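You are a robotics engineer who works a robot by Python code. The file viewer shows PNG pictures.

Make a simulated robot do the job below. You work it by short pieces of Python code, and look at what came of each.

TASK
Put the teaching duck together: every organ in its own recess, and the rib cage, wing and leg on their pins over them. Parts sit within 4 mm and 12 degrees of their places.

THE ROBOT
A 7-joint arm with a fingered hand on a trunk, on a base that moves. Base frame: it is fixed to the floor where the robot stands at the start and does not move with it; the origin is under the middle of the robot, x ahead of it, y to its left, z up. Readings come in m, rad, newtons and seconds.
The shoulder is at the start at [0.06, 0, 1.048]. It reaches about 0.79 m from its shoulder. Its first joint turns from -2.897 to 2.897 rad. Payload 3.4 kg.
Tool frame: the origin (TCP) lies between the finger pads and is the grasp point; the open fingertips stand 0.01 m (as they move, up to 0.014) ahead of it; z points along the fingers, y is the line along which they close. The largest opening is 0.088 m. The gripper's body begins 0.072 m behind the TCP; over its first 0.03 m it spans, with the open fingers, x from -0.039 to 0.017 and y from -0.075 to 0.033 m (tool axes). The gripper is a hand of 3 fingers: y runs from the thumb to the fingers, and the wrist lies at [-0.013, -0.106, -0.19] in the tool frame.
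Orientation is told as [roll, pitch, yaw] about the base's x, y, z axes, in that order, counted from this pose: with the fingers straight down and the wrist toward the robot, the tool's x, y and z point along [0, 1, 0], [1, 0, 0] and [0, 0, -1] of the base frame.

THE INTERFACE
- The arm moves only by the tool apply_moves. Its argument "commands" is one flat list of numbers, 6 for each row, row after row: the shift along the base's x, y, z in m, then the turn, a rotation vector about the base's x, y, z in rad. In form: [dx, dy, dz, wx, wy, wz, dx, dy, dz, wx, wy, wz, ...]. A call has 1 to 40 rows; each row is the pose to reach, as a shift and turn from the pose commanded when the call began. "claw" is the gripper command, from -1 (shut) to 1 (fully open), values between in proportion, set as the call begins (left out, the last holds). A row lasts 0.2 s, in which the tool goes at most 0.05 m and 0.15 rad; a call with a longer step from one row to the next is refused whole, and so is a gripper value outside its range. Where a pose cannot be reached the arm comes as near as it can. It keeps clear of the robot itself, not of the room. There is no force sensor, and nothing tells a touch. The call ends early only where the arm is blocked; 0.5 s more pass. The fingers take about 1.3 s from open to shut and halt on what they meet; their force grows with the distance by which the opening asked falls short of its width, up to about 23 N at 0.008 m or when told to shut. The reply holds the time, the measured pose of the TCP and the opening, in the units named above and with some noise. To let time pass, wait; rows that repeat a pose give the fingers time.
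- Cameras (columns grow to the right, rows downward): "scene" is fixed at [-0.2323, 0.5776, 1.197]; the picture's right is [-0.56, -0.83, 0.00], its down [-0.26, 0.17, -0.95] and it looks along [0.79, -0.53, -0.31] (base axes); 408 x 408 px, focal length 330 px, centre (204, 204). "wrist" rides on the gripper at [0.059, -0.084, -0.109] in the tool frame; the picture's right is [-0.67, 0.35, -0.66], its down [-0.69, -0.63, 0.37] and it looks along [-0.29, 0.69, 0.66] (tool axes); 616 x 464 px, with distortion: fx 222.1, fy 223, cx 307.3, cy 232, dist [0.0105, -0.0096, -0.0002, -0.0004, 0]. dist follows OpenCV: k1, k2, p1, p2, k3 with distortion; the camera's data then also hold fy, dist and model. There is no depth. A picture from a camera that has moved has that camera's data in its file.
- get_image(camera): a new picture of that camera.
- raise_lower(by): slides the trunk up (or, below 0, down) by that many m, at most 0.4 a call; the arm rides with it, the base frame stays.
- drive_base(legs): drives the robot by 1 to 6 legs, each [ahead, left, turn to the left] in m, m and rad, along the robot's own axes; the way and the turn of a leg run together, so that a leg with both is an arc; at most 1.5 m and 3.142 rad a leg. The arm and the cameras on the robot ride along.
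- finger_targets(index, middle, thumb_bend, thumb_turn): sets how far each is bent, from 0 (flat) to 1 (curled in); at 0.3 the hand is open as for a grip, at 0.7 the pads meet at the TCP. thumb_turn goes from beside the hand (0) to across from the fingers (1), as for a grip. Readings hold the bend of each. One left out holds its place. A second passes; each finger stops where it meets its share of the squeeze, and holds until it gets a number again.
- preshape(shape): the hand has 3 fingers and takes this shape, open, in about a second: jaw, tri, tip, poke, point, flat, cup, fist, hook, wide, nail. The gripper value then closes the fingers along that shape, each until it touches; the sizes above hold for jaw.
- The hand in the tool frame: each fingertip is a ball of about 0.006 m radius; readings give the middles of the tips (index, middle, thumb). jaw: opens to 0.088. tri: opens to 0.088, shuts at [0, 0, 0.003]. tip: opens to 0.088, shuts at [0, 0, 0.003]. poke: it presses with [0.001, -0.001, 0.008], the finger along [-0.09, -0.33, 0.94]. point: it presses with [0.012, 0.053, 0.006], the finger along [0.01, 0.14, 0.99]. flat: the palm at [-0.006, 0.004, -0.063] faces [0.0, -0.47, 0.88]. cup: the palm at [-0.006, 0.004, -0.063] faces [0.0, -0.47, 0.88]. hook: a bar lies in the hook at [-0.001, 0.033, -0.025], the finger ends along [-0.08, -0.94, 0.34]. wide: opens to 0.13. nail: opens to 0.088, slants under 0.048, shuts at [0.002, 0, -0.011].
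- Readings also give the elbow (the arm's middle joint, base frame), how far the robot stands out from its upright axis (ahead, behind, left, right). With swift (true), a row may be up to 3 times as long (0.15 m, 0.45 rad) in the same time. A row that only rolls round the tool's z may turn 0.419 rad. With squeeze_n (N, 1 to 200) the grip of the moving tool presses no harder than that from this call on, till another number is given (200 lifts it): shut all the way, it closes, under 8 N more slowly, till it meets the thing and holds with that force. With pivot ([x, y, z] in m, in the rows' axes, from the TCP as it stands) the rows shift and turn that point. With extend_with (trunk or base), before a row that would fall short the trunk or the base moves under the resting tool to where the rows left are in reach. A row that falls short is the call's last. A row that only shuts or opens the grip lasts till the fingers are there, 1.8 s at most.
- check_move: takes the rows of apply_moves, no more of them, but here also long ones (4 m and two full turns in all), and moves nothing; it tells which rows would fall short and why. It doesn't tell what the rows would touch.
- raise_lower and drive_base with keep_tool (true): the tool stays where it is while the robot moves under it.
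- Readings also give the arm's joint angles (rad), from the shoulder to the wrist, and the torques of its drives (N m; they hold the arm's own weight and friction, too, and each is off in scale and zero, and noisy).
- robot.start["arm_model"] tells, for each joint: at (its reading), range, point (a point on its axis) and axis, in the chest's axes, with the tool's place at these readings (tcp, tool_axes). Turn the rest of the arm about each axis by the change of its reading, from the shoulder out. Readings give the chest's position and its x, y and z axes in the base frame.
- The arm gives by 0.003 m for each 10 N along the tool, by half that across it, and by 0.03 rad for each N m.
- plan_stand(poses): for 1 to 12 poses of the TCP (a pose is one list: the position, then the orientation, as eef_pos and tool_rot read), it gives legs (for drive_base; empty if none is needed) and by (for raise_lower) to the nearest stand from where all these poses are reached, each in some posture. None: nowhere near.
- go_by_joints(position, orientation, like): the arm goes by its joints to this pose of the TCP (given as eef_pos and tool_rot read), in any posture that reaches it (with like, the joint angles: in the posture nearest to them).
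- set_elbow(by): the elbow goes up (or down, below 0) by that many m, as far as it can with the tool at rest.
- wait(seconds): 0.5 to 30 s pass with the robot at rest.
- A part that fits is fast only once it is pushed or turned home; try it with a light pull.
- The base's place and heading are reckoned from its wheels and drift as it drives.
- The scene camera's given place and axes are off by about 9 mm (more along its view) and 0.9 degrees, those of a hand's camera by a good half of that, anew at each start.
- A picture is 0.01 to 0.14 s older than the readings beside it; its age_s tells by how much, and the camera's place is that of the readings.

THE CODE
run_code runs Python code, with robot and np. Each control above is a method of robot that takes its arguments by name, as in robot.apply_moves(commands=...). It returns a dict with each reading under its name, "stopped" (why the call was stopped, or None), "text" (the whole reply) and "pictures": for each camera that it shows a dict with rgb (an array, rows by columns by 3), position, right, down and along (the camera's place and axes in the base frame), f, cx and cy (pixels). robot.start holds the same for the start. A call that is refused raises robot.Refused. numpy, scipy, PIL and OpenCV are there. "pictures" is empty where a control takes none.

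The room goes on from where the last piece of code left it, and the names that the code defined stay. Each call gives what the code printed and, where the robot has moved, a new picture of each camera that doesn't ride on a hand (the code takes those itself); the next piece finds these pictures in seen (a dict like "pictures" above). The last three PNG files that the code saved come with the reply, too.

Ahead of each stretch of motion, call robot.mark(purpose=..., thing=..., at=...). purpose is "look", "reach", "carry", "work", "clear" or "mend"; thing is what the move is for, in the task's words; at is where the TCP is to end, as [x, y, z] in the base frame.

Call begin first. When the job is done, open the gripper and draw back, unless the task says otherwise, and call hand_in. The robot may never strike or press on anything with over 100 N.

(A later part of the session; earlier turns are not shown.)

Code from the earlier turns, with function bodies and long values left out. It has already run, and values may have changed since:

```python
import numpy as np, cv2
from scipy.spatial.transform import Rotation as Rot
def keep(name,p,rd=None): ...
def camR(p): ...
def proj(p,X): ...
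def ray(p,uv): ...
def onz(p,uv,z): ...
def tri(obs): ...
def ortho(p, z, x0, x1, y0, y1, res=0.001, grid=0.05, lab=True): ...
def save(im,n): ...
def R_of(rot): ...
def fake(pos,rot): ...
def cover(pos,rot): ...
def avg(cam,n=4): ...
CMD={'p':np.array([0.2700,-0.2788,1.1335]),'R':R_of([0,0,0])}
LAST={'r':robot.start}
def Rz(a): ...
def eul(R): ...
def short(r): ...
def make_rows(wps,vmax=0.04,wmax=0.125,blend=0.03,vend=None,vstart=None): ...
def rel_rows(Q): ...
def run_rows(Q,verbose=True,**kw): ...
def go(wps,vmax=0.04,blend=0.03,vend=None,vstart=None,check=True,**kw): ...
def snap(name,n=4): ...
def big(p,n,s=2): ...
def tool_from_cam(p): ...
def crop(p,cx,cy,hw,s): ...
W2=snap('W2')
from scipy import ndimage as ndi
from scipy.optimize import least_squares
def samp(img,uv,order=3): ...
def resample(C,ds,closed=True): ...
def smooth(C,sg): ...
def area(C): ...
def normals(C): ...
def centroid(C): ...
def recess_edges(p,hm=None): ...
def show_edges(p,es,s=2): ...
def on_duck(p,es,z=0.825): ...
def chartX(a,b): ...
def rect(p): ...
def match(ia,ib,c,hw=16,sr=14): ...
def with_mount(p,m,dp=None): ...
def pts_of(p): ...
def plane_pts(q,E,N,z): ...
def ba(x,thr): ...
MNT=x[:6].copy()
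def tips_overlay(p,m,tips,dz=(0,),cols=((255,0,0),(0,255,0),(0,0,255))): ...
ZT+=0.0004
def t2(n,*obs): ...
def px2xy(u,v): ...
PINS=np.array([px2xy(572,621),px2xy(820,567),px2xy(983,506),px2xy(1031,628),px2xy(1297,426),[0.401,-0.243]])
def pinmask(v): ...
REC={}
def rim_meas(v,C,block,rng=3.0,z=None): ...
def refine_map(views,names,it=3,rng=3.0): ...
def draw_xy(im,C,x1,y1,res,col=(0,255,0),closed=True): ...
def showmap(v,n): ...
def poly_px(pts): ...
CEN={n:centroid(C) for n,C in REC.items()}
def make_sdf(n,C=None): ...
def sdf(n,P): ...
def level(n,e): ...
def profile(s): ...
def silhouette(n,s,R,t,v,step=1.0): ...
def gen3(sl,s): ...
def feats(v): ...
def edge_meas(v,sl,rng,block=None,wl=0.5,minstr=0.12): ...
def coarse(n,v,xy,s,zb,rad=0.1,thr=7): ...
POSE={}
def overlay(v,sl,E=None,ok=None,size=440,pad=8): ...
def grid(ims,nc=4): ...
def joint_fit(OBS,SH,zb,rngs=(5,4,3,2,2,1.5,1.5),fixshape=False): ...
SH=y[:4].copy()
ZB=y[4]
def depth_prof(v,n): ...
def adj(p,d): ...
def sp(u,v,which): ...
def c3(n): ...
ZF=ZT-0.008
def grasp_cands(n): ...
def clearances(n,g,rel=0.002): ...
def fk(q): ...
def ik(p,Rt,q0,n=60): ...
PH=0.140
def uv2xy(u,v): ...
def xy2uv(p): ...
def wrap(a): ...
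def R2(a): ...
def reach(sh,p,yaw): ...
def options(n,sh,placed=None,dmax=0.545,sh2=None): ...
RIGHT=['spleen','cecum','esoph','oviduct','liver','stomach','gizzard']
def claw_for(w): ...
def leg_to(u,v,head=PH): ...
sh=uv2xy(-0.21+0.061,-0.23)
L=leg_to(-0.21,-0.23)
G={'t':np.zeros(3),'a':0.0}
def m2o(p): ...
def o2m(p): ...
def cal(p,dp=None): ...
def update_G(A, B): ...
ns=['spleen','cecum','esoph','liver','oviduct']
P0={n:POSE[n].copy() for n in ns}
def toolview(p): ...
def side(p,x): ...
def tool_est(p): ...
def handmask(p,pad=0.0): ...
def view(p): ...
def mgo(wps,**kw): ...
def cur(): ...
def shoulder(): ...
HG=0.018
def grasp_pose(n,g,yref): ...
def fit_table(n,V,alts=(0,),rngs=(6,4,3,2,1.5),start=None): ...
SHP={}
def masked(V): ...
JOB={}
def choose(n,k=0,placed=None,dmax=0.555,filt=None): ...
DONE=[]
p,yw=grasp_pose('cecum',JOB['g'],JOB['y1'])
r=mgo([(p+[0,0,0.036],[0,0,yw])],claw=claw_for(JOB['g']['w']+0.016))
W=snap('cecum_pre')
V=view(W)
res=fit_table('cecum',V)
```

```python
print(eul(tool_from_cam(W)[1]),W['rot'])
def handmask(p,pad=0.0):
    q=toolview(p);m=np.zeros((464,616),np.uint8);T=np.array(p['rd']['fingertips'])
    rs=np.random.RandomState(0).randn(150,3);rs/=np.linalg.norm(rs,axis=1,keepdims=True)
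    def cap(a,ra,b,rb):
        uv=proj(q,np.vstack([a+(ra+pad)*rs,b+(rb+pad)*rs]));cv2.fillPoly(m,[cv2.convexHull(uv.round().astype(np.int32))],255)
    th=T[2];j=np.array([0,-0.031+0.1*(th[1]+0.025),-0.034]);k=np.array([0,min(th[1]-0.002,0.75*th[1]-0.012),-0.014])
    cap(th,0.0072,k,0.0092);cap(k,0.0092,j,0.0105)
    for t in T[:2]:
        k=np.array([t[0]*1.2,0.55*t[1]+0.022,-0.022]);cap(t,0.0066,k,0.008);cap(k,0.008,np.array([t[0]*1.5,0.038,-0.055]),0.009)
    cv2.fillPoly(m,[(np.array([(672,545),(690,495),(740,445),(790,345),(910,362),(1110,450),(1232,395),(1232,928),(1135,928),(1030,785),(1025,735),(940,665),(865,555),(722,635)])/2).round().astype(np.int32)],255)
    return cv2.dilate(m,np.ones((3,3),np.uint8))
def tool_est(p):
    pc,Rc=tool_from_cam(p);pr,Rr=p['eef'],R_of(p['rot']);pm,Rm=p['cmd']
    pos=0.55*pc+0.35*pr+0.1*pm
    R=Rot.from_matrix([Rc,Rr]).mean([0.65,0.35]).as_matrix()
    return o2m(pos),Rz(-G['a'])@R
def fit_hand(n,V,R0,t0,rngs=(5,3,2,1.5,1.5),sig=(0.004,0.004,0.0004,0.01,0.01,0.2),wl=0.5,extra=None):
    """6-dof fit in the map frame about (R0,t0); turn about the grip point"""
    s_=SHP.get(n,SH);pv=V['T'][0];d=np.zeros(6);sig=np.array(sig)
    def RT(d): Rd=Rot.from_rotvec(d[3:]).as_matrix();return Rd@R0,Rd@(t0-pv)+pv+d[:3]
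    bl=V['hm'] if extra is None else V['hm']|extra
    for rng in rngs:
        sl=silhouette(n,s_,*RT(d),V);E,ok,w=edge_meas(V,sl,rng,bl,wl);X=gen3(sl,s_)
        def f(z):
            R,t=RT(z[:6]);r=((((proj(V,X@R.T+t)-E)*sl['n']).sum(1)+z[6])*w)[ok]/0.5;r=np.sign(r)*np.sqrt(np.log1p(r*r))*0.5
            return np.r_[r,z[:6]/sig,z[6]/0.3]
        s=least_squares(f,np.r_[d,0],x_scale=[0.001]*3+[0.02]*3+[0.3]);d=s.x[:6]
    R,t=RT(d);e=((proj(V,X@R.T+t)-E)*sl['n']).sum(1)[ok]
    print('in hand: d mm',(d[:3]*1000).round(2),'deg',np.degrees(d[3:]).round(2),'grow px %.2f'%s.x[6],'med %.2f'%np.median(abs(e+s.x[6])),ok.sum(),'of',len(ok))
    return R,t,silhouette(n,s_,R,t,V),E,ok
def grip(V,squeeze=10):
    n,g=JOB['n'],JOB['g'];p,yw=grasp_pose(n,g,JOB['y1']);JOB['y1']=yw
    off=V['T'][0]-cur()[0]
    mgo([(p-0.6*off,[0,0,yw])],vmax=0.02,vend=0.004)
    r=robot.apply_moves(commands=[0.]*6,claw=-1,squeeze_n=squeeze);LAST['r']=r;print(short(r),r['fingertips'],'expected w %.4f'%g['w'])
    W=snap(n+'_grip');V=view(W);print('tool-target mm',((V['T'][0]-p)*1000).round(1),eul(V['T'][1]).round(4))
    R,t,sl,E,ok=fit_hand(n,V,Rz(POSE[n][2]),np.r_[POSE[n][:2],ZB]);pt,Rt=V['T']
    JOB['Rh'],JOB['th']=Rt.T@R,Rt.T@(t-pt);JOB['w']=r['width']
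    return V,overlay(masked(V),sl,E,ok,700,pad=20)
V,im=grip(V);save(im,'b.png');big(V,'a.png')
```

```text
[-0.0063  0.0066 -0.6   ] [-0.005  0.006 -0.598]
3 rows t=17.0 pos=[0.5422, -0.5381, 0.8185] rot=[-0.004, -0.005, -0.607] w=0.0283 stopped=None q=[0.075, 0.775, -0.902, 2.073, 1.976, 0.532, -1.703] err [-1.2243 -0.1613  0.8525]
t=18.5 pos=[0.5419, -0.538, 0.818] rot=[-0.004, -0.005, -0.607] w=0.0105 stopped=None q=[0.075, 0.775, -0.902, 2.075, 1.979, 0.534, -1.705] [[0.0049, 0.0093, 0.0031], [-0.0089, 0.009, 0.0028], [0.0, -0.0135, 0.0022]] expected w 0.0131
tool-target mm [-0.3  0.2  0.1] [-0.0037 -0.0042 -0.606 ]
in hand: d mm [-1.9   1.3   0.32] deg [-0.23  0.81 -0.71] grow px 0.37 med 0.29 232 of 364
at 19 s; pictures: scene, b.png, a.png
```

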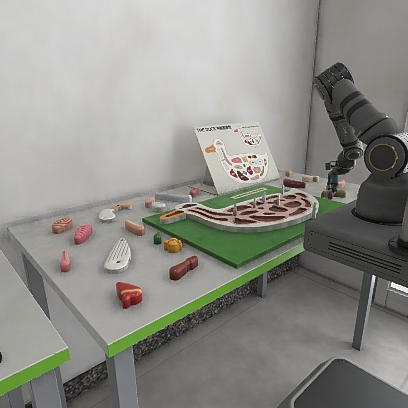

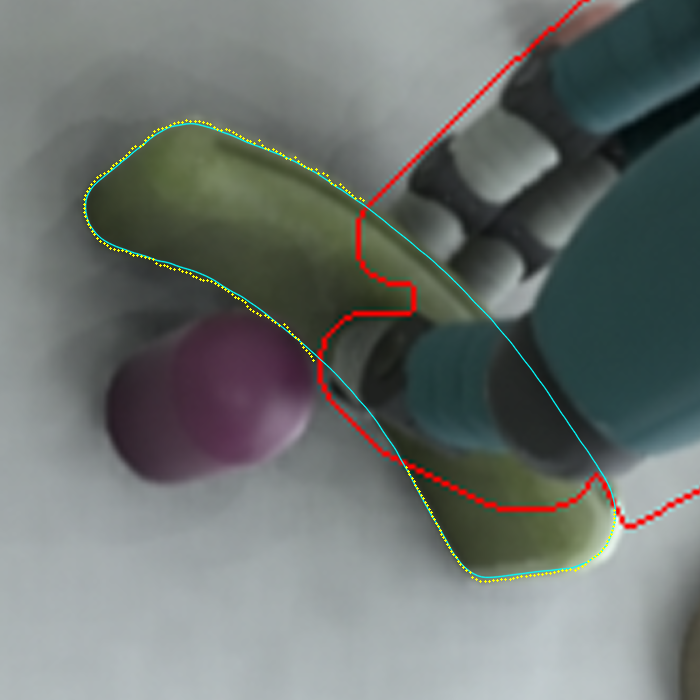

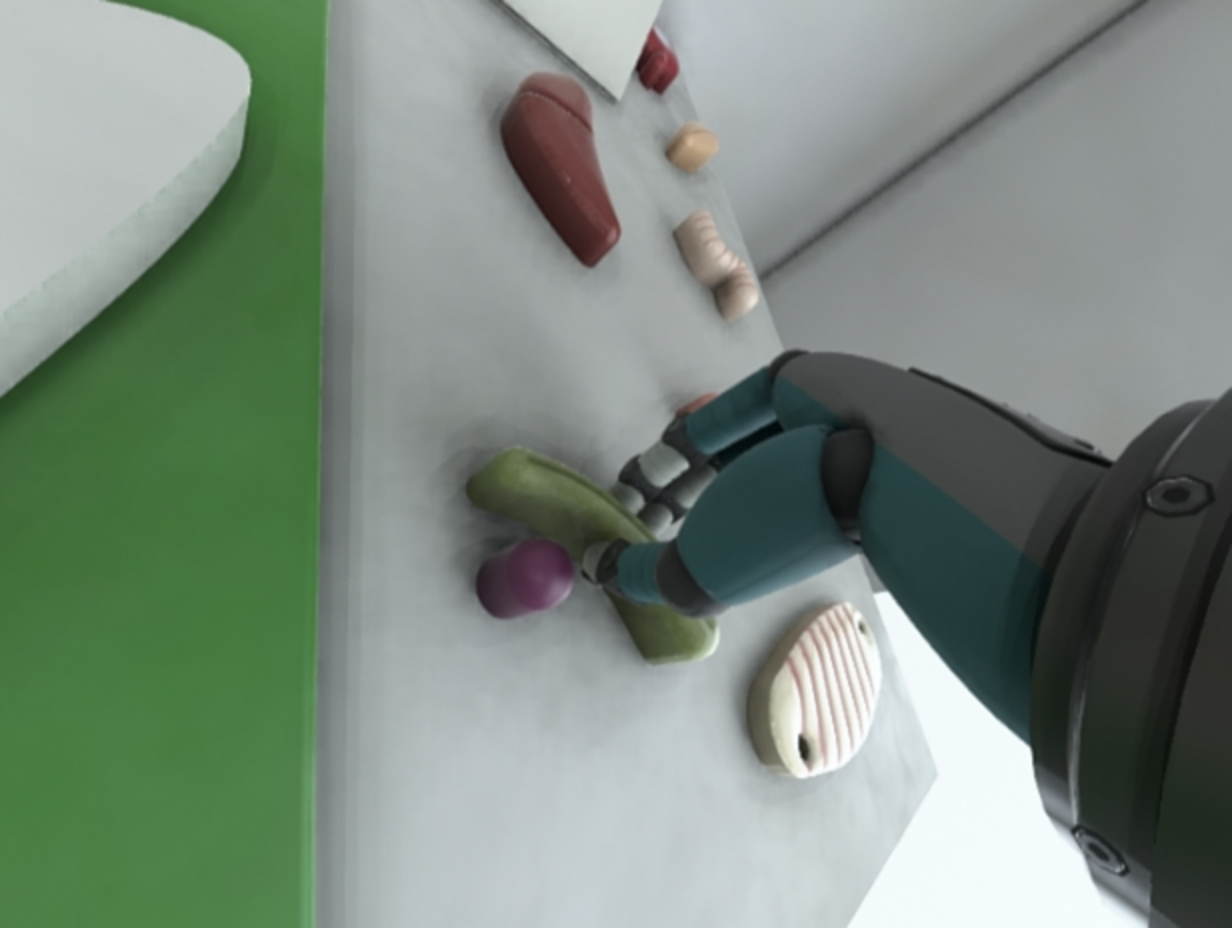

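```python
def place_pose(n,h,yref):
    """level tool pose that puts the held part's underside h over the recess floor"""
    Rh,th=JOB['Rh'],JOB['th'];R0_=R_of([0,0,0])@Rh;a=np.arctan2(R0_[1,0]-R0_[0,1],R0_[0,0]+R0_[1,1]);yw=yref+wrap(-a-yref)
    return np.r_[CEN[n],ZF+h]-R_of([0,0,yw])@th,yw
def obstacles(skip=None):
    ob=[(m,CEN[m],0.0,ZF+0.026) for m in DONE if m!=skip and m in REC]+[(m,POSE[m][:2],POSE[m][2],ZB+0.026) for m in REC if m not in DONE and m!=skip]
    return ob
def path_clear(wps,held=None,w=None,**kw):
    Q=make_rows([(m2o(p),[e[0],e[1],e[2]+G['a']]) for p,e in wps],**kw);p0,e0=cur()
    Q=np.vstack([np.r_[CMD['p'],e0+[0,0,G['a']]],Q]);Q=np.stack([np.interp(np.arange(0,len(Q)-0.99,0.25),np.arange(len(Q)),Q[:,k]) for k in range(6)],1)
    w=w or LAST['r']['width'];tips=np.array([[0.005,w/2+0.006,0.003],[-0.009,w/2+0.006,0.003],[0,-w/2-0.006,0.003]]);best={}
    pts=[(tips,0.0065)]
    if held: C=level(held,0.0013)[0][0][::3];pts.append((np.c_[C,0*C[:,0]]@JOB['Rh'].T+JOB['th'],0.0))
    for L,rad in pts:
        X=np.vstack([L@(Rz(-G['a'])@R_of(q[3:])).T+o2m(q[:3]) for q in Q])
        d=np.linalg.norm(X[:,None,:2]-PINS[None],axis=2).min(1)-np.where(X[:,2]>0.853,0.0042,0.006)
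        best['pins']=min(best.get('pins',1),(np.maximum(d,X[:,2]-0.872)-rad).min())
        for m,c,th,top in obstacles(JOB.get('n') if held else None):
            loc=(X[:,:2]-c)@R2(th);d=np.maximum(sdf(m,loc)+0.0013,X[:,2]-top)-rad;best[m]=min(best.get(m,1),d.min())
    return {m:round(float(d)*1000,1) for m,d in best.items() if d<0.012}
def part_block(V,skip=None):
    m=pinmask(V)|V['hm']
    for k in DONE:
        if k in REC and k!=skip:
            sl=silhouette(k,SH,np.eye(3),np.r_[CEN[k],ZF],V)
            if sl is not None: cv2.fillPoly(m,[(sl['u']+sl['n']*3).round().astype(np.int32)],255)
    return m
def fit_duck(V,block,rngs=(7,5,3,2,2),near=None):
    """correct the camera's pose in the map by the rims of the free recesses"""
    d=np.zeros(6);pv=V['T'][0];V0_=V
    def VV(d):
        Rd=Rot.from_rotvec(d[3:6]).as_matrix();q=dict(V0_);q['position']=Rd@(V0_['position']-pv)+pv+d[:3];q['right'],q['down'],q['along']=(Rd@camR(V0_)).T;q['T']=(pv+d[:3],Rd@V0_['T'][1]);return q
    if 'L' not in V: V['L']=ndi.spline_filter(V['rgb'].astype(float).mean(2),3)
    for rng in rngs:
        v=VV(d);XS=[];NS=[];ES=[];WS=[]
        for k,C in REC.items():
            if k in DONE: continue
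            X=np.c_[C,np.full(len(C),ZT)];U=proj(v,X)
            if not((U[:,0]>4)&(U[:,0]<611)&(U[:,1]>4)&(U[:,1]<459)).any() or abs(U).max()>5000: continue
            off,sg,ok=rim_meas(v,C,block,rng);N=normals(C);ok&=np.arange(len(C))%2==0
            XS.append(X[ok]);NS.append(N[ok]);ES.append(proj(v,X[ok]+np.c_[N*off[:,None],0*off][ok]));WS.append(1/np.hypot(sg[ok],0.00025))
        X,N,E,Wt=np.vstack(XS),np.vstack(NS),np.vstack(ES),np.concatenate(WS)
        if len(X)<10: print('too few rim points');return V,X,E
        def f(z):
            r=(((onz(VV(z),E,ZT)-X)[:,:2]*N).sum(1)+z[6])*Wt;r=np.sign(r)*np.sqrt(np.log1p(r*r))*0.5
            return np.r_[r,z[:6]/np.array([0.004,0.004,0.0006,0.0015,0.0015,0.005]),z[6]/0.0003]
        s=least_squares(f,np.r_[d,0],x_scale=[0.001]*3+[0.005]*3+[0.001]);d=s.x[:6]
    v=VV(d);e=((onz(v,E,ZT)-X)[:,:2]*N).sum(1);sd=np.sqrt(np.diag(np.linalg.inv(s.jac.T@s.jac)))
    print('duck fit: d mm',(d[:3]*1000).round(2),'mrad',(d[3:]*1000).round(1),'bias %.2f med %.2f mm'%(s.x[6]*1000,np.median(abs(e))*1000),len(X),'sd',(sd[:6]*1000).round(2))
    v['d']=d;return v,X,E
def hover_measure(tag,refit=True,rngs=(3,2,1.5,1.5),drngs=(7,5,3,2,2),wl=0.5):
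    n=JOB['n'];W=snap(n+tag);V=view(W);pt,Rt=V['T'];R,t=Rt@JOB['Rh'],Rt@JOB['th']+pt
    s_=SHP.get(n,SH)
    if refit:
        R,t,sl,E,ok=fit_hand(n,V,R,t,rngs=rngs,sig=(0.001,0.001,0.0003,0.015,0.015,0.02),wl=wl,extra=pinmask(V));JOB['Rh'],JOB['th']=Rt.T@R,Rt.T@(t-pt)
    else: sl=silhouette(n,s_,R,t,V);E,ok,_=edge_meas(V,sl,2,V['hm'])
    bl=part_block(V);cv2.fillPoly(bl,[(sl['u']+sl['n']*3).round().astype(np.int32)],255)
    v,X,Ed=fit_duck(V,bl,drngs);pt,Rt=v['T'];R,t=Rt@JOB['Rh'],Rt@JOB['th']+pt
    a=np.arctan2(R[1,0]-R[0,1],R[0,0]+R[1,1]);C=level(n,0.0013)[0][0];Xb=np.c_[C,0*C[:,0]]@R.T+t
    print('part - recess mm',((t[:2]-CEN[n])*1000).round(2),'turn deg %.2f'%np.degrees(a),'underside over rim mm %.1f..%.1f'%((Xb[:,2].min()-ZT)*1000,(Xb[:,2].max()-ZT)*1000),'worst gap mm %.2f'%(-sdf(n,Xb[:,:2]-CEN[n]).max()*1000))
    JOB['v']=v;JOB['V']=V;JOB['bl']=bl
    q=dict(v);im=cv2.resize(v['rgb'],None,fx=4,fy=4,interpolation=cv2.INTER_CUBIC);P=lambda u:(((u+0.5)*4-0.5)*16).round().astype(np.int32)
    for k,C in REC.items():
        U=proj(v,np.c_[C,np.full(len(C),ZT)])
        if abs(U).max()<1500 and k not in DONE: cv2.polylines(im,[P(U)],True,(0,255,0),1,cv2.LINE_AA,4)
    cv2.polylines(im,[P(sl['u'])],True,(0,255,255),1,cv2.LINE_AA,4)
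    for e in E[ok]: cv2.circle(im,tuple((P(e)//16).tolist()),1,(255,255,0),-1)
    save(im[640:1560,640:1700],'b.png');big(v,'a.png');return v
def carry(h=0.019,zc=0.906,mid=None,thing=None):
    n=JOB['n'];p0,e0=cur();p,yw=place_pose(n,h,JOB['y2']);JOB['y2']=yw
    wps=[(np.r_[p0[:2],zc-0.012],[0,0,e0[2]])]+(mid or [])+[(np.r_[p[:2],zc+0.004],[0,0,yw]),(p,[0,0,yw])]
    cl=path_clear(wps,held=n,blend=0.025);print('clearances mm',cl)
    if cl and min(cl.values())<0.5: raise RuntimeError('path too near')
    robot.mark(purpose='carry',thing=thing or n,at=m2o(p-[0,0,h]).tolist())
    return mgo(wps,blend=0.025)
r=carry(thing='blind gut');print(r['fingertips'])
v=hover_measure('_hover')
```

```text
clearances mm {'spleen': 11.2}
19 rows t=23.2 pos=[0.4854, -0.3202, 0.8633] rot=[-0.001, -0.003, -2.227] w=0.0103 stopped=None q=[-1.089, 1.524, -1.58, 2.086, 0.887, 1.438, 1.417] err [-0.7566  0.3251  1.8253]
[[0.0045, 0.0093, 0.0031], [-0.0097, 0.0083, 0.0036], [0.0, -0.0135, 0.0022]]
in hand: d mm [0.8  0.64 0.08] deg [ 0.57  1.08 -0.58] grow px 0.05 med 0.17 236 of 368
duck fit: d mm [-0.72 -0.12 -0.21] mrad [0.2 0.3 2.9] bias 0.01 med 0.07 mm 487 sd [0.07 0.08 0.1  1.16 1.19 0.81]
part - recess mm [-0.64  1.57] turn deg -0.46 underside over rim mm 10.5..13.4 worst gap mm -0.51
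at 23 s; pictures: scene, b.png, a.png
```

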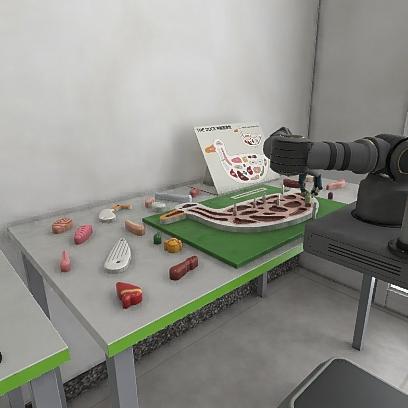

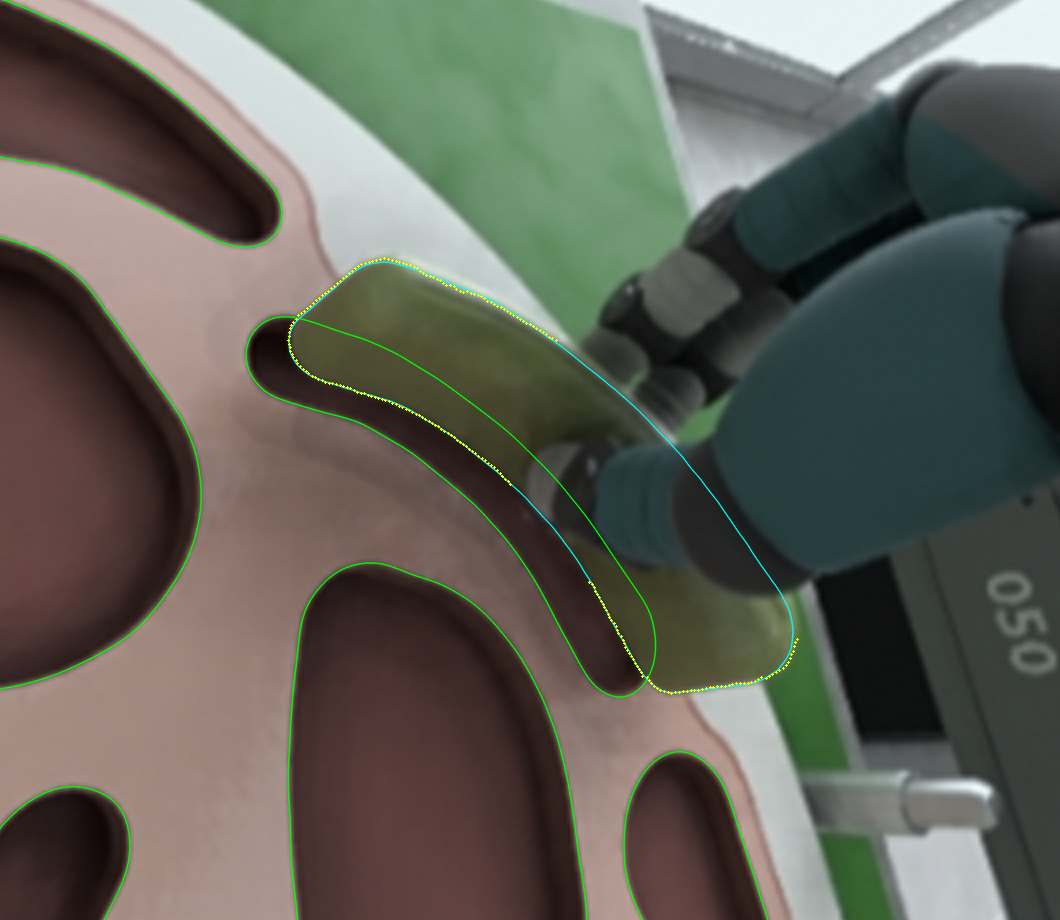

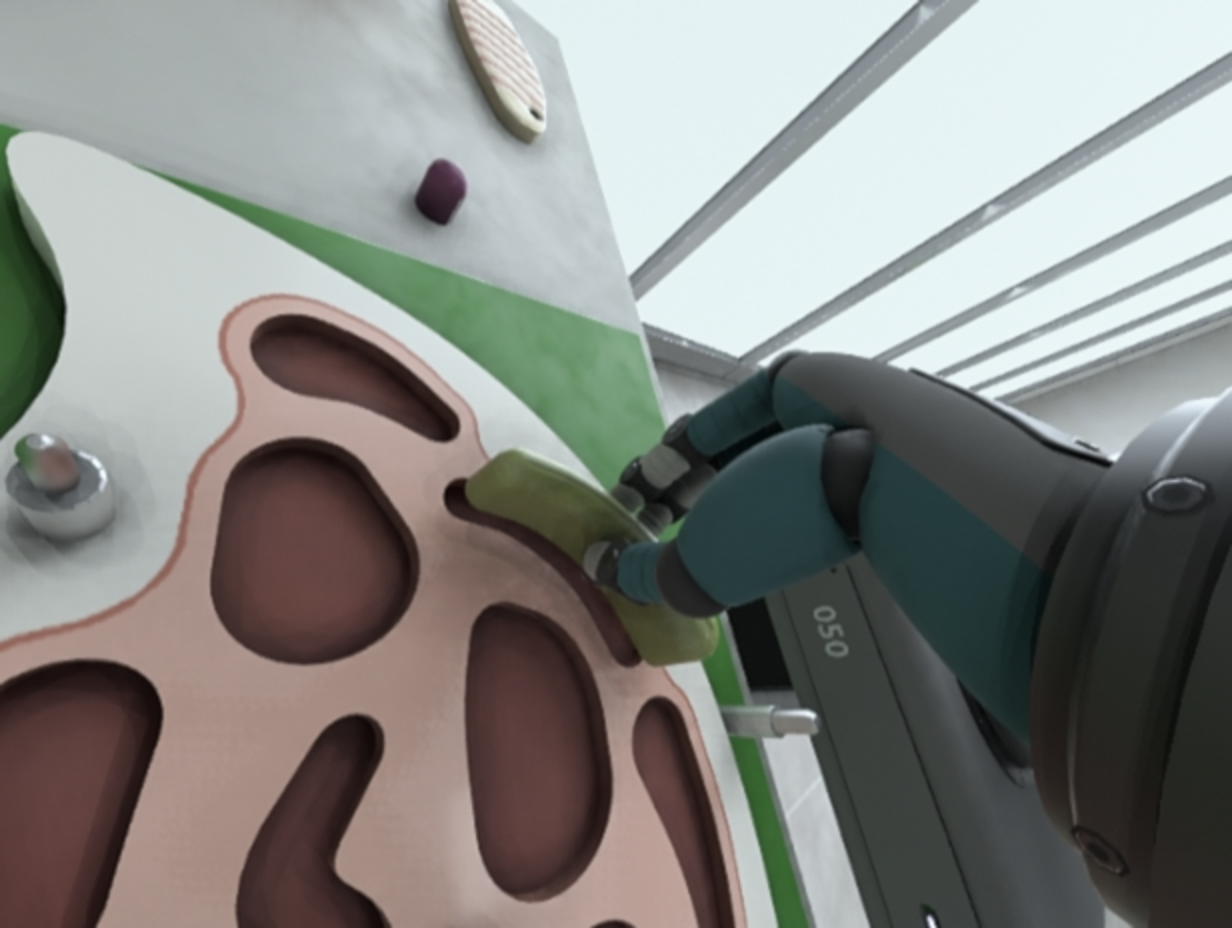

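```python
def descend(h,tiltgain=0.7,vmax=0.012,lead=0.55,go_=True):
    """bring the held part over its place with its lowest point h over the floor"""
    n=JOB['n'];v=JOB['v'];pt,Rt=v['T'];R,t=Rt@JOB['Rh'],Rt@JOB['th']+pt
    rv=Rot.from_matrix(R.T).as_rotvec();rv[:2]*=tiltgain
    if n=='spleen': rv=np.r_[np.cross(R[:,2],[0,0,1])[:2]*tiltgain,0]
    Rd=Rot.from_rotvec(rv).as_matrix();R2_=Rd@R;C=level(n,0.0013)[0][0];low=(np.c_[C,0*C[:,0]]@R2_.T)[:,2].min()
    t2=np.r_[CEN[n],ZFL.get(n,ZF)+h-low];pt2=t2-Rd@Rt@JOB['th'];dp=pt2-pt
    p0,e0=cur();e1=eul(Rd@R_of(e0));e1[2]=e0[2]+wrap(e1[2]-e0[2]);print('shift mm',(dp*1000).round(2),'turn deg',np.degrees(rv).round(2))
    wps=[(p0+dp*[1,1,lead],e1),(p0+dp,e1)]
    if go_: return mgo(wps,vmax=vmax,blend=0.003,vend=0.003,vstart=0.005)
    return wps
ZFL={}
r=descend(0.0095)
v=hover_measure('_low',drngs=(3,2,2))
```

```text
shift mm [ 0.49 -1.27 -9.89] turn deg [-1.01 -0.72  0.46]
2 rows t=24.2 pos=[0.4861, -0.3217, 0.8511] rot=[0.018, -0.01, -2.219] w=0.0103 stopped=None q=[-1.101, 1.541, -1.55, 2.096, 0.911, 1.405, 1.435] err [-0.5436  0.0944 -0.4841]
in hand: d mm [ 0.08 -0.02  0.  ] deg [ 0.27  0.23 -0.23] grow px -0.05 med 0.20 234 of 369
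duck fit: d mm [-1.44 -0.23 -0.71] mrad [-0.3 -0.2  3.1] bias 0.01 med 0.08 mm 405 sd [0.06 0.08 0.1  1.16 1.17 0.86]
part - recess mm [-0.04 -0.35] turn deg -0.18 underside over rim mm -0.0..1.7 worst gap mm 0.83
at 24 s; pictures: scene, b.png, a.png
```

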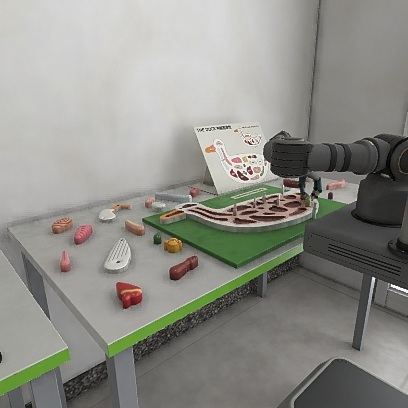

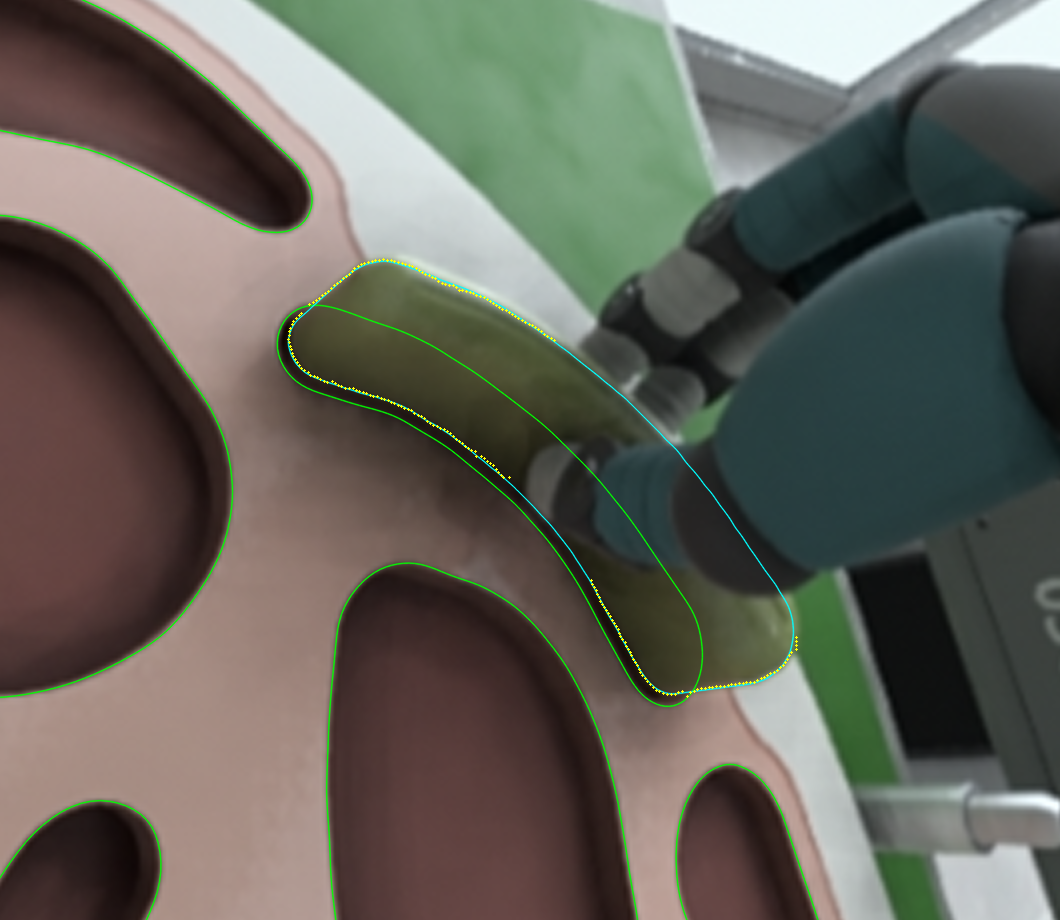

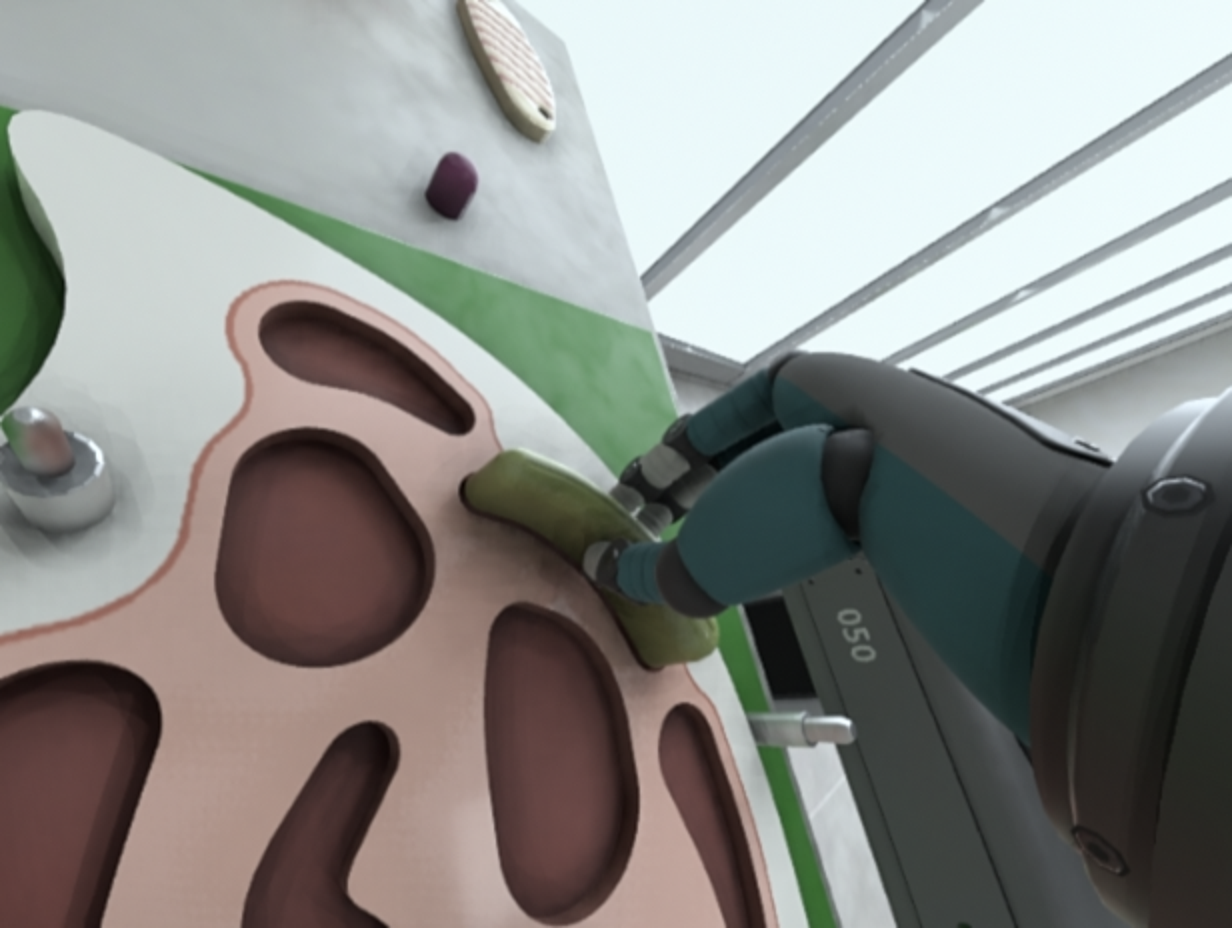

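```python
r=descend(0.0002,tiltgain=0.5)
v=hover_measure('_seat',refit=False,drngs=(3,2,2));print(r['fingertips'])
```

```text
shift mm [-0.05  0.46 -8.18] turn deg [-0.36 -0.36  0.18]
2 rows t=25.0 pos=[0.4869, -0.3219, 0.845] rot=[0.028, -0.01, -2.22] w=0.0103 stopped=None q=[-1.105, 1.552, -1.529, 2.1, 0.93, 1.388, 1.449] err [ 0.3009 -0.5607  1.5946]
duck fit: d mm [-1.96 -0.28 -0.67] mrad [ 0.1 -0.4  3.5] bias 0.01 med 0.07 mm 395 sd [0.06 0.08 0.1  1.14 1.15 0.88]
part - recess mm [ 0.76 -0.85] turn deg -0.21 underside over rim mm -7.2..-6.5 worst gap mm 0.09
[[0.0045, 0.0093, 0.0031], [-0.0097, 0.0083, 0.0036], [-0.0008, -0.0137, 0.0024]]
at 25 s; pictures: scene, b.png, a.png
```

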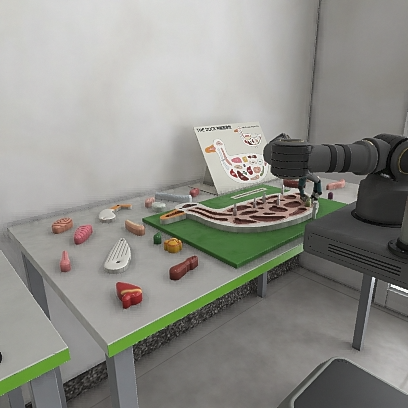

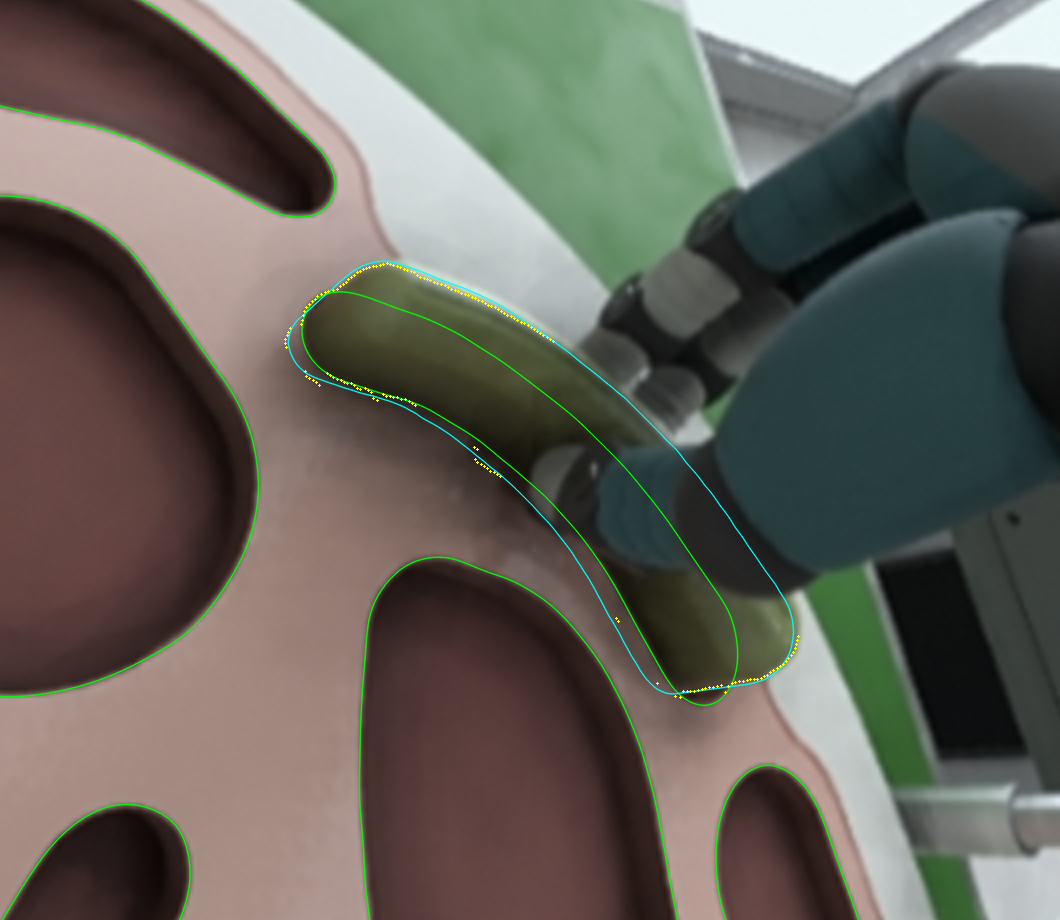

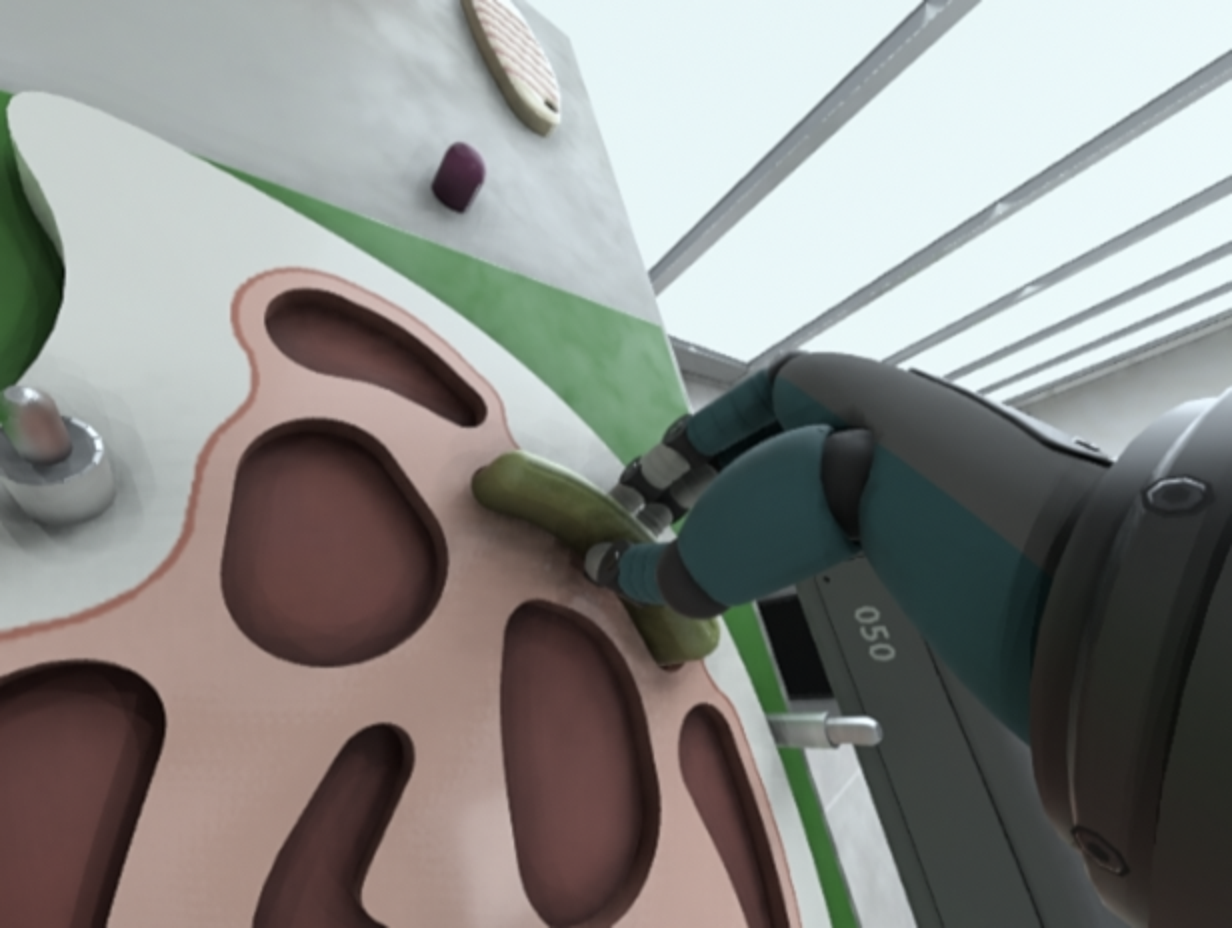

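```python
def update_G_duck(v,V,gain=0.7):
    d=v['d']*gain;pv=V['T'][0];Po=m2o(pv);G['a']-=d[5];G['t']=Po-Rz(G['a'])@(pv+d[:3]*[1,1,0.6]);print('G',G['t'].round(4),round(G['a'],4))
def release(extra=0.007,thing=None):
    n=JOB['n'];T=np.array(LAST['r']['fingertips']);mid=((T[0,1]+T[1,1])/2+T[2,1])/2;w=LAST['r']['width']+0.0028+extra
    p0,e0=cur();sh=R_of(e0)@np.array([0,mid,0]);sh[2]=0
    robot.mark(purpose='clear',thing=thing or n,at=m2o(p0+[0,0,0.06]).tolist())
    Q=np.array([np.r_[m2o(p0+sh),e0+[0,0,G['a']]]]);r=run_rows(Q,claw=claw_for(w));print(r['fingertips'])
    if n not in DONE: DONE.append(n)
def grasp_pose(n,g,yref):
    th=POSE[n][2];y=yref+wrap(g['al']+th-yref);return np.r_[POSE[n][:2]+R2(th)@(g['c']+0.001*g['a']),ZB+HG],y
def approach(extra=0.016,thing=None,hov=0.036,zc=0.895,mid=None,rise=True):
    n,g=JOB['n'],JOB['g'];p,yw=grasp_pose(n,g,JOB['y1']);p0,e0=cur();h=p+[0,0,hov]
    robot.mark(purpose='reach',thing=thing or n,at=m2o(p).tolist())
    wps=([(np.r_[p0[:2],zc-0.004],[0,0,e0[2]])] if rise else [])+(mid or [])+[(np.r_[p[:2]+0.12*(p0[:2]-p[:2])*0.5,zc],[0,0,yw]),(h,[0,0,yw])]
    wn=g['w']+extra
    cl=path_clear(wps,blend=0.025);print('clearances mm',cl)
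    if cl.get('pins',9)<0: raise RuntimeError('path too near')
    Q=make_rows([(m2o(p),[e[0],e[1],e[2]+G['a']]) for p,e in wps],blend=0.025)
    c=robot.check_move(commands=rel_rows(Q[:40]))['text']
    if not c.startswith('every row'): print(c);raise RuntimeError('not in reach')
    if rise and wn>LAST['r']['width']+0.003:
        # the fingers may only widen once they are out from between the organs
        k=int(np.argmax(Q[:,2]>0.868))+1;run_rows(Q[:k],verbose=False);return run_rows(Q[k:],claw=claw_for(wn))
    return run_rows(Q,claw=claw_for(wn)) if abs(wn-LAST['r']['width'])>0.004 and wn>LAST['r']['width'] else run_rows(Q)
update_G_duck(JOB['v'],JOB['V'])
release(extra=0.022,thing='blind gut')
W=snap('cecum_rel');V=view(W);v,_,_=fit_duck(V,part_block(V),(3,2,2))
def seat_check(n,v,rngs=(3,2,1.5,1.5),wl=0.5):
    """pose of a placed organ from the part of its outline that stands over the duck's top"""
    d=np.zeros(6);sig=np.array([0.001,0.001,0.002,0.03,0.03,0.02]);t0=np.r_[CEN[n],ZF];bl=part_block(v,n)
    for rng in rngs:
        sl=silhouette(n,SH,Rot.from_rotvec(d[3:]).as_matrix(),t0+d[:3],v);X=gen3(sl,SH);E,ok,w=edge_meas(v,sl,rng,bl,wl);ok&=X[:,2]>0.012
        def f(z):
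            r=(((proj(v,X@Rot.from_rotvec(z[3:]).as_matrix().T+t0+z[:3])-E)*sl['n']).sum(1)*w)[ok]/0.5;return np.r_[np.sign(r)*np.sqrt(np.log1p(r*r))*0.5,z/sig]
        d=least_squares(f,d,x_scale=[0.001]*3+[0.02]*3).x
    print(n,'seat: mm',(d[:3]*1000).round(1),'deg',np.degrees(d[3:]).round(1),ok.sum())
    return overlay(v,silhouette(n,SH,np.eye(3),t0,v),E,ok,600,pad=15)
save(seat_check('cecum',v),'c.png')
al=-1.01;a=np.array([np.cos(al),np.sin(al)]);b=np.array([-a[1],a[0]])
POSE['spleen'][2]=0
JOB.clear();JOB.update(n='spleen',g=dict(al=al,a=a,c=0.0015*b-0.0008*a,w=0.0177),y1=al,y2=al)
r=approach()
W=snap('spleen_pre2');V=view(W);res=fit_table('spleen',V);POSE['spleen'][2]=0
big(masked(V),'a.png');save(overlay(V,*res[2:],600),'b.png')
```

```text
G [ 0.0037 -0.0022  0.0003] -0.0042
1 rows t=25.8 pos=[0.4874, -0.3211, 0.8439] rot=[0.026, -0.012, -2.22] w=0.0134 stopped=None q=[-1.108, 1.552, -1.529, 2.094, 0.929, 1.393, 1.456] err [-0.6724 -1.7181  0.4946]
[[0.0035, 0.0107, 0.0049], [-0.0103, 0.0116, 0.0029], [-0.0012, -0.0153, 0.0025]]
duck fit: d mm [-0.01  0.37  0.11] mrad [ 0.3 -0.5  1.5] bias 0.01 med 0.07 mm 405 sd [0.06 0.08 0.1  1.11 1.14 0.86]
cecum seat: mm [0.3 0.6 0.3] deg [-0.6  0.4 -0.4] 92
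clearances mm {'cecum': -1.9}
12 rows t=30.1 pos=[0.5304, -0.5048, 0.8541] rot=[-0.001, 0.001, -1.009] w=0.0326 stopped=None q=[-0.295, 0.628, -1.094, 2.21, 1.456, 0.201, -0.789] err [ 1.1359 -0.4611 -0.2651]
spleen fit [(np.float64(0.18), [0.5272, -0.5005, -0.0109])] moved mm [  0.9  -0.  -10.9]
at 30 s; pictures: scene, c.png, a.png, b.png
```

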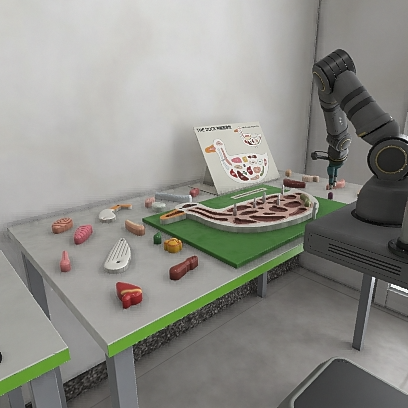

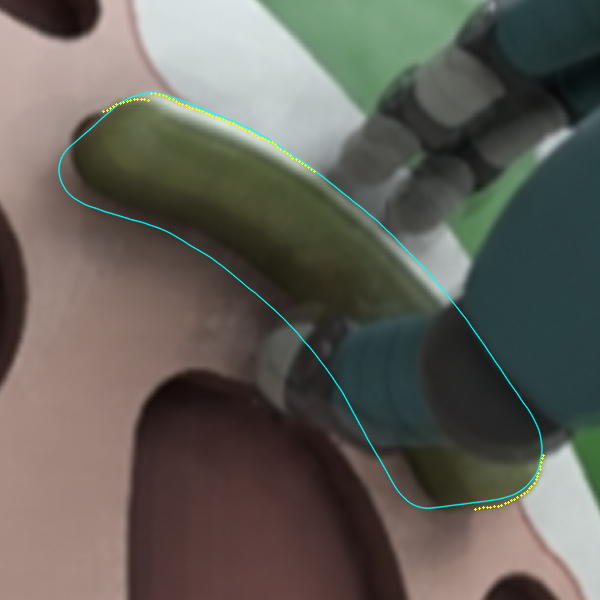

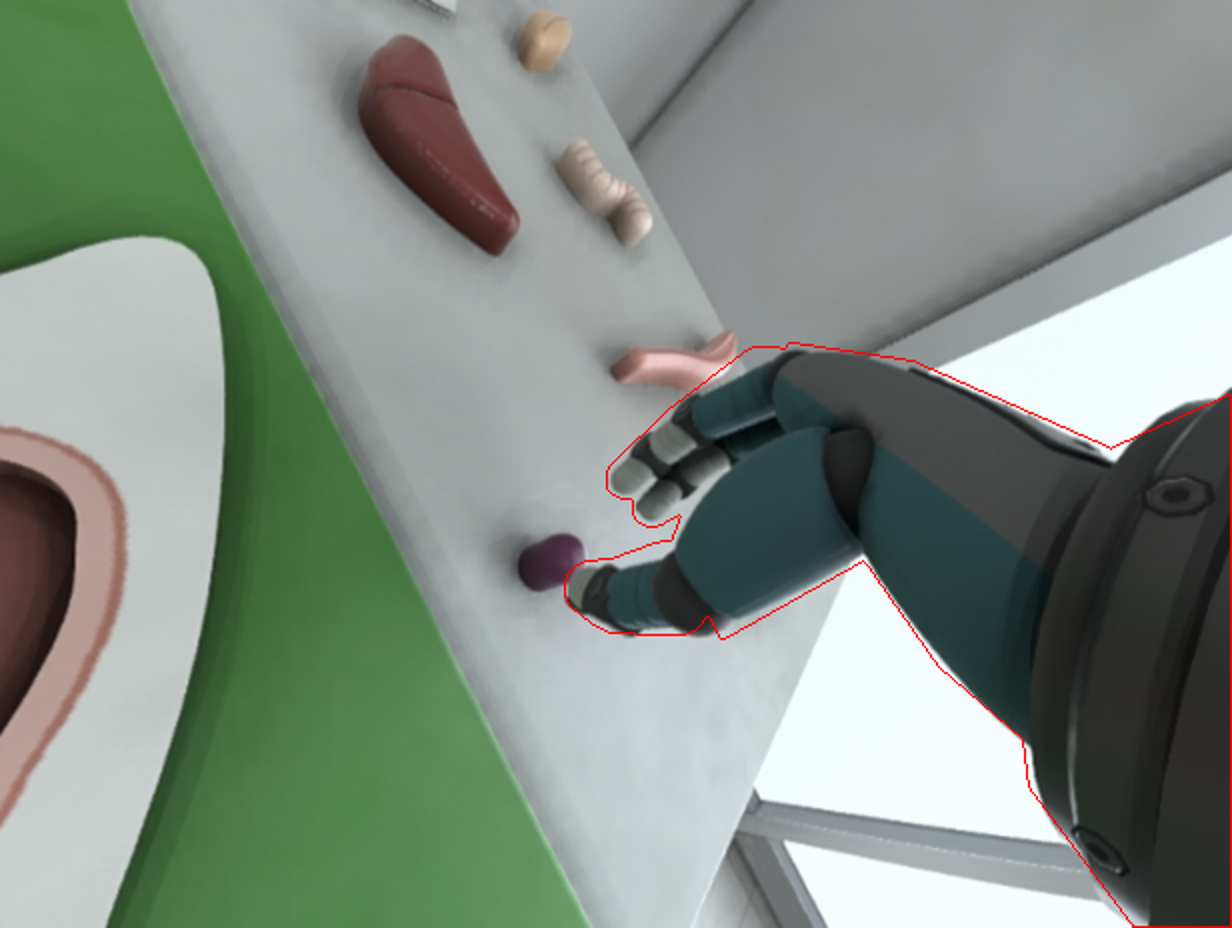

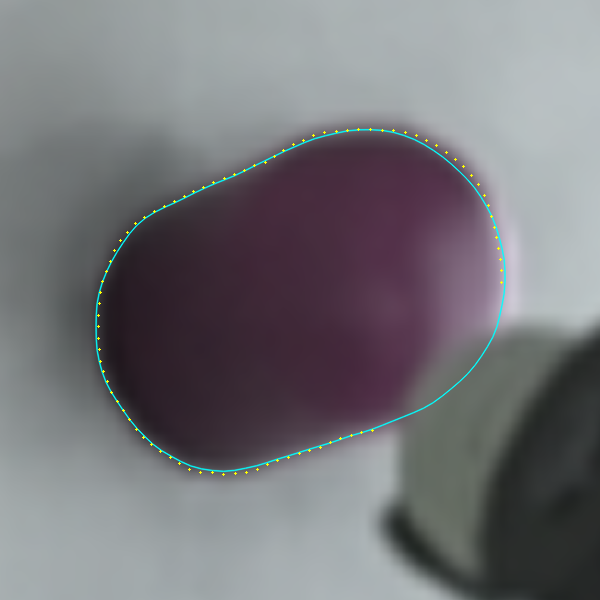

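```python
def avg(cam,n=4):
    ps=[]
    for i in range(n+4):
        q=robot.get_image(camera=cam)['pictures'][cam]
        if ps and np.abs(q['position']-ps[-1]['position']).max()>1e-6: ps=[]
        ps.append(q)
        if len(ps)>=n: break
    if i+1>n: print('(settled after %d frames)'%(i+1-len(ps)))
    p=dict(ps[-1]);p['rgb']=np.clip(np.mean([q['rgb'] for q in ps],0)+.5,0,255).astype(np.uint8)
    return p
def release(extra=0.007,thing=None,centre=False):
    n=JOB['n'];T=np.array(LAST['r']['fingertips']);mid=((T[0,1]+T[1,1])/2+T[2,1])/2;w=LAST['r']['width']+0.0028+extra
    p0,e0=cur();sh=R_of(e0)@np.array([0,mid,0]);sh[2]=0
    robot.mark(purpose='clear',thing=thing or n,at=m2o(p0+[0,0,0.06]).tolist())
    if centre: r=run_rows(np.array([np.r_[m2o(p0+sh*k),e0+[0,0,G['a']]] for k in (0,0.5,1)]),claw=claw_for(w))
    else: r=robot.apply_moves(commands=[0.]*6,claw=claw_for(w));LAST['r']=r;print(short(r))
    print(r['fingertips'])
    if n not in DONE: DONE.append(n)
V,im=grip(V);save(im,'b.png')
```

```text
3 rows t=31.2 pos=[0.5284, -0.505, 0.8183] rot=[0.0, 0.002, -1.012] w=0.0326 stopped=None q=[-0.232, 0.754, -1.011, 2.203, 1.934, 0.237, -1.183] err [-1.121  -0.6696  0.3816]
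t=32.6 pos=[0.5284, -0.5049, 0.8185] rot=[-0.001, 0.002, -1.012] w=0.0109 stopped=None q=[-0.232, 0.754, -1.011, 2.203, 1.932, 0.237, -1.182] [[0.0048, 0.008, 0.004], [-0.0085, 0.0098, 0.0035], [-0.0002, -0.0163, 0.003]] expected w 0.0177
tool-target mm [-0.8 -0.1  0.5] [-0.0003  0.0032 -1.0075]
in hand: d mm [ 0.3   0.54 -0.  ] deg [ 0.    0.   -1.24] grow px 0.01 med 0.52 28 of 123
at 33 s; pictures: scene, b.png
```

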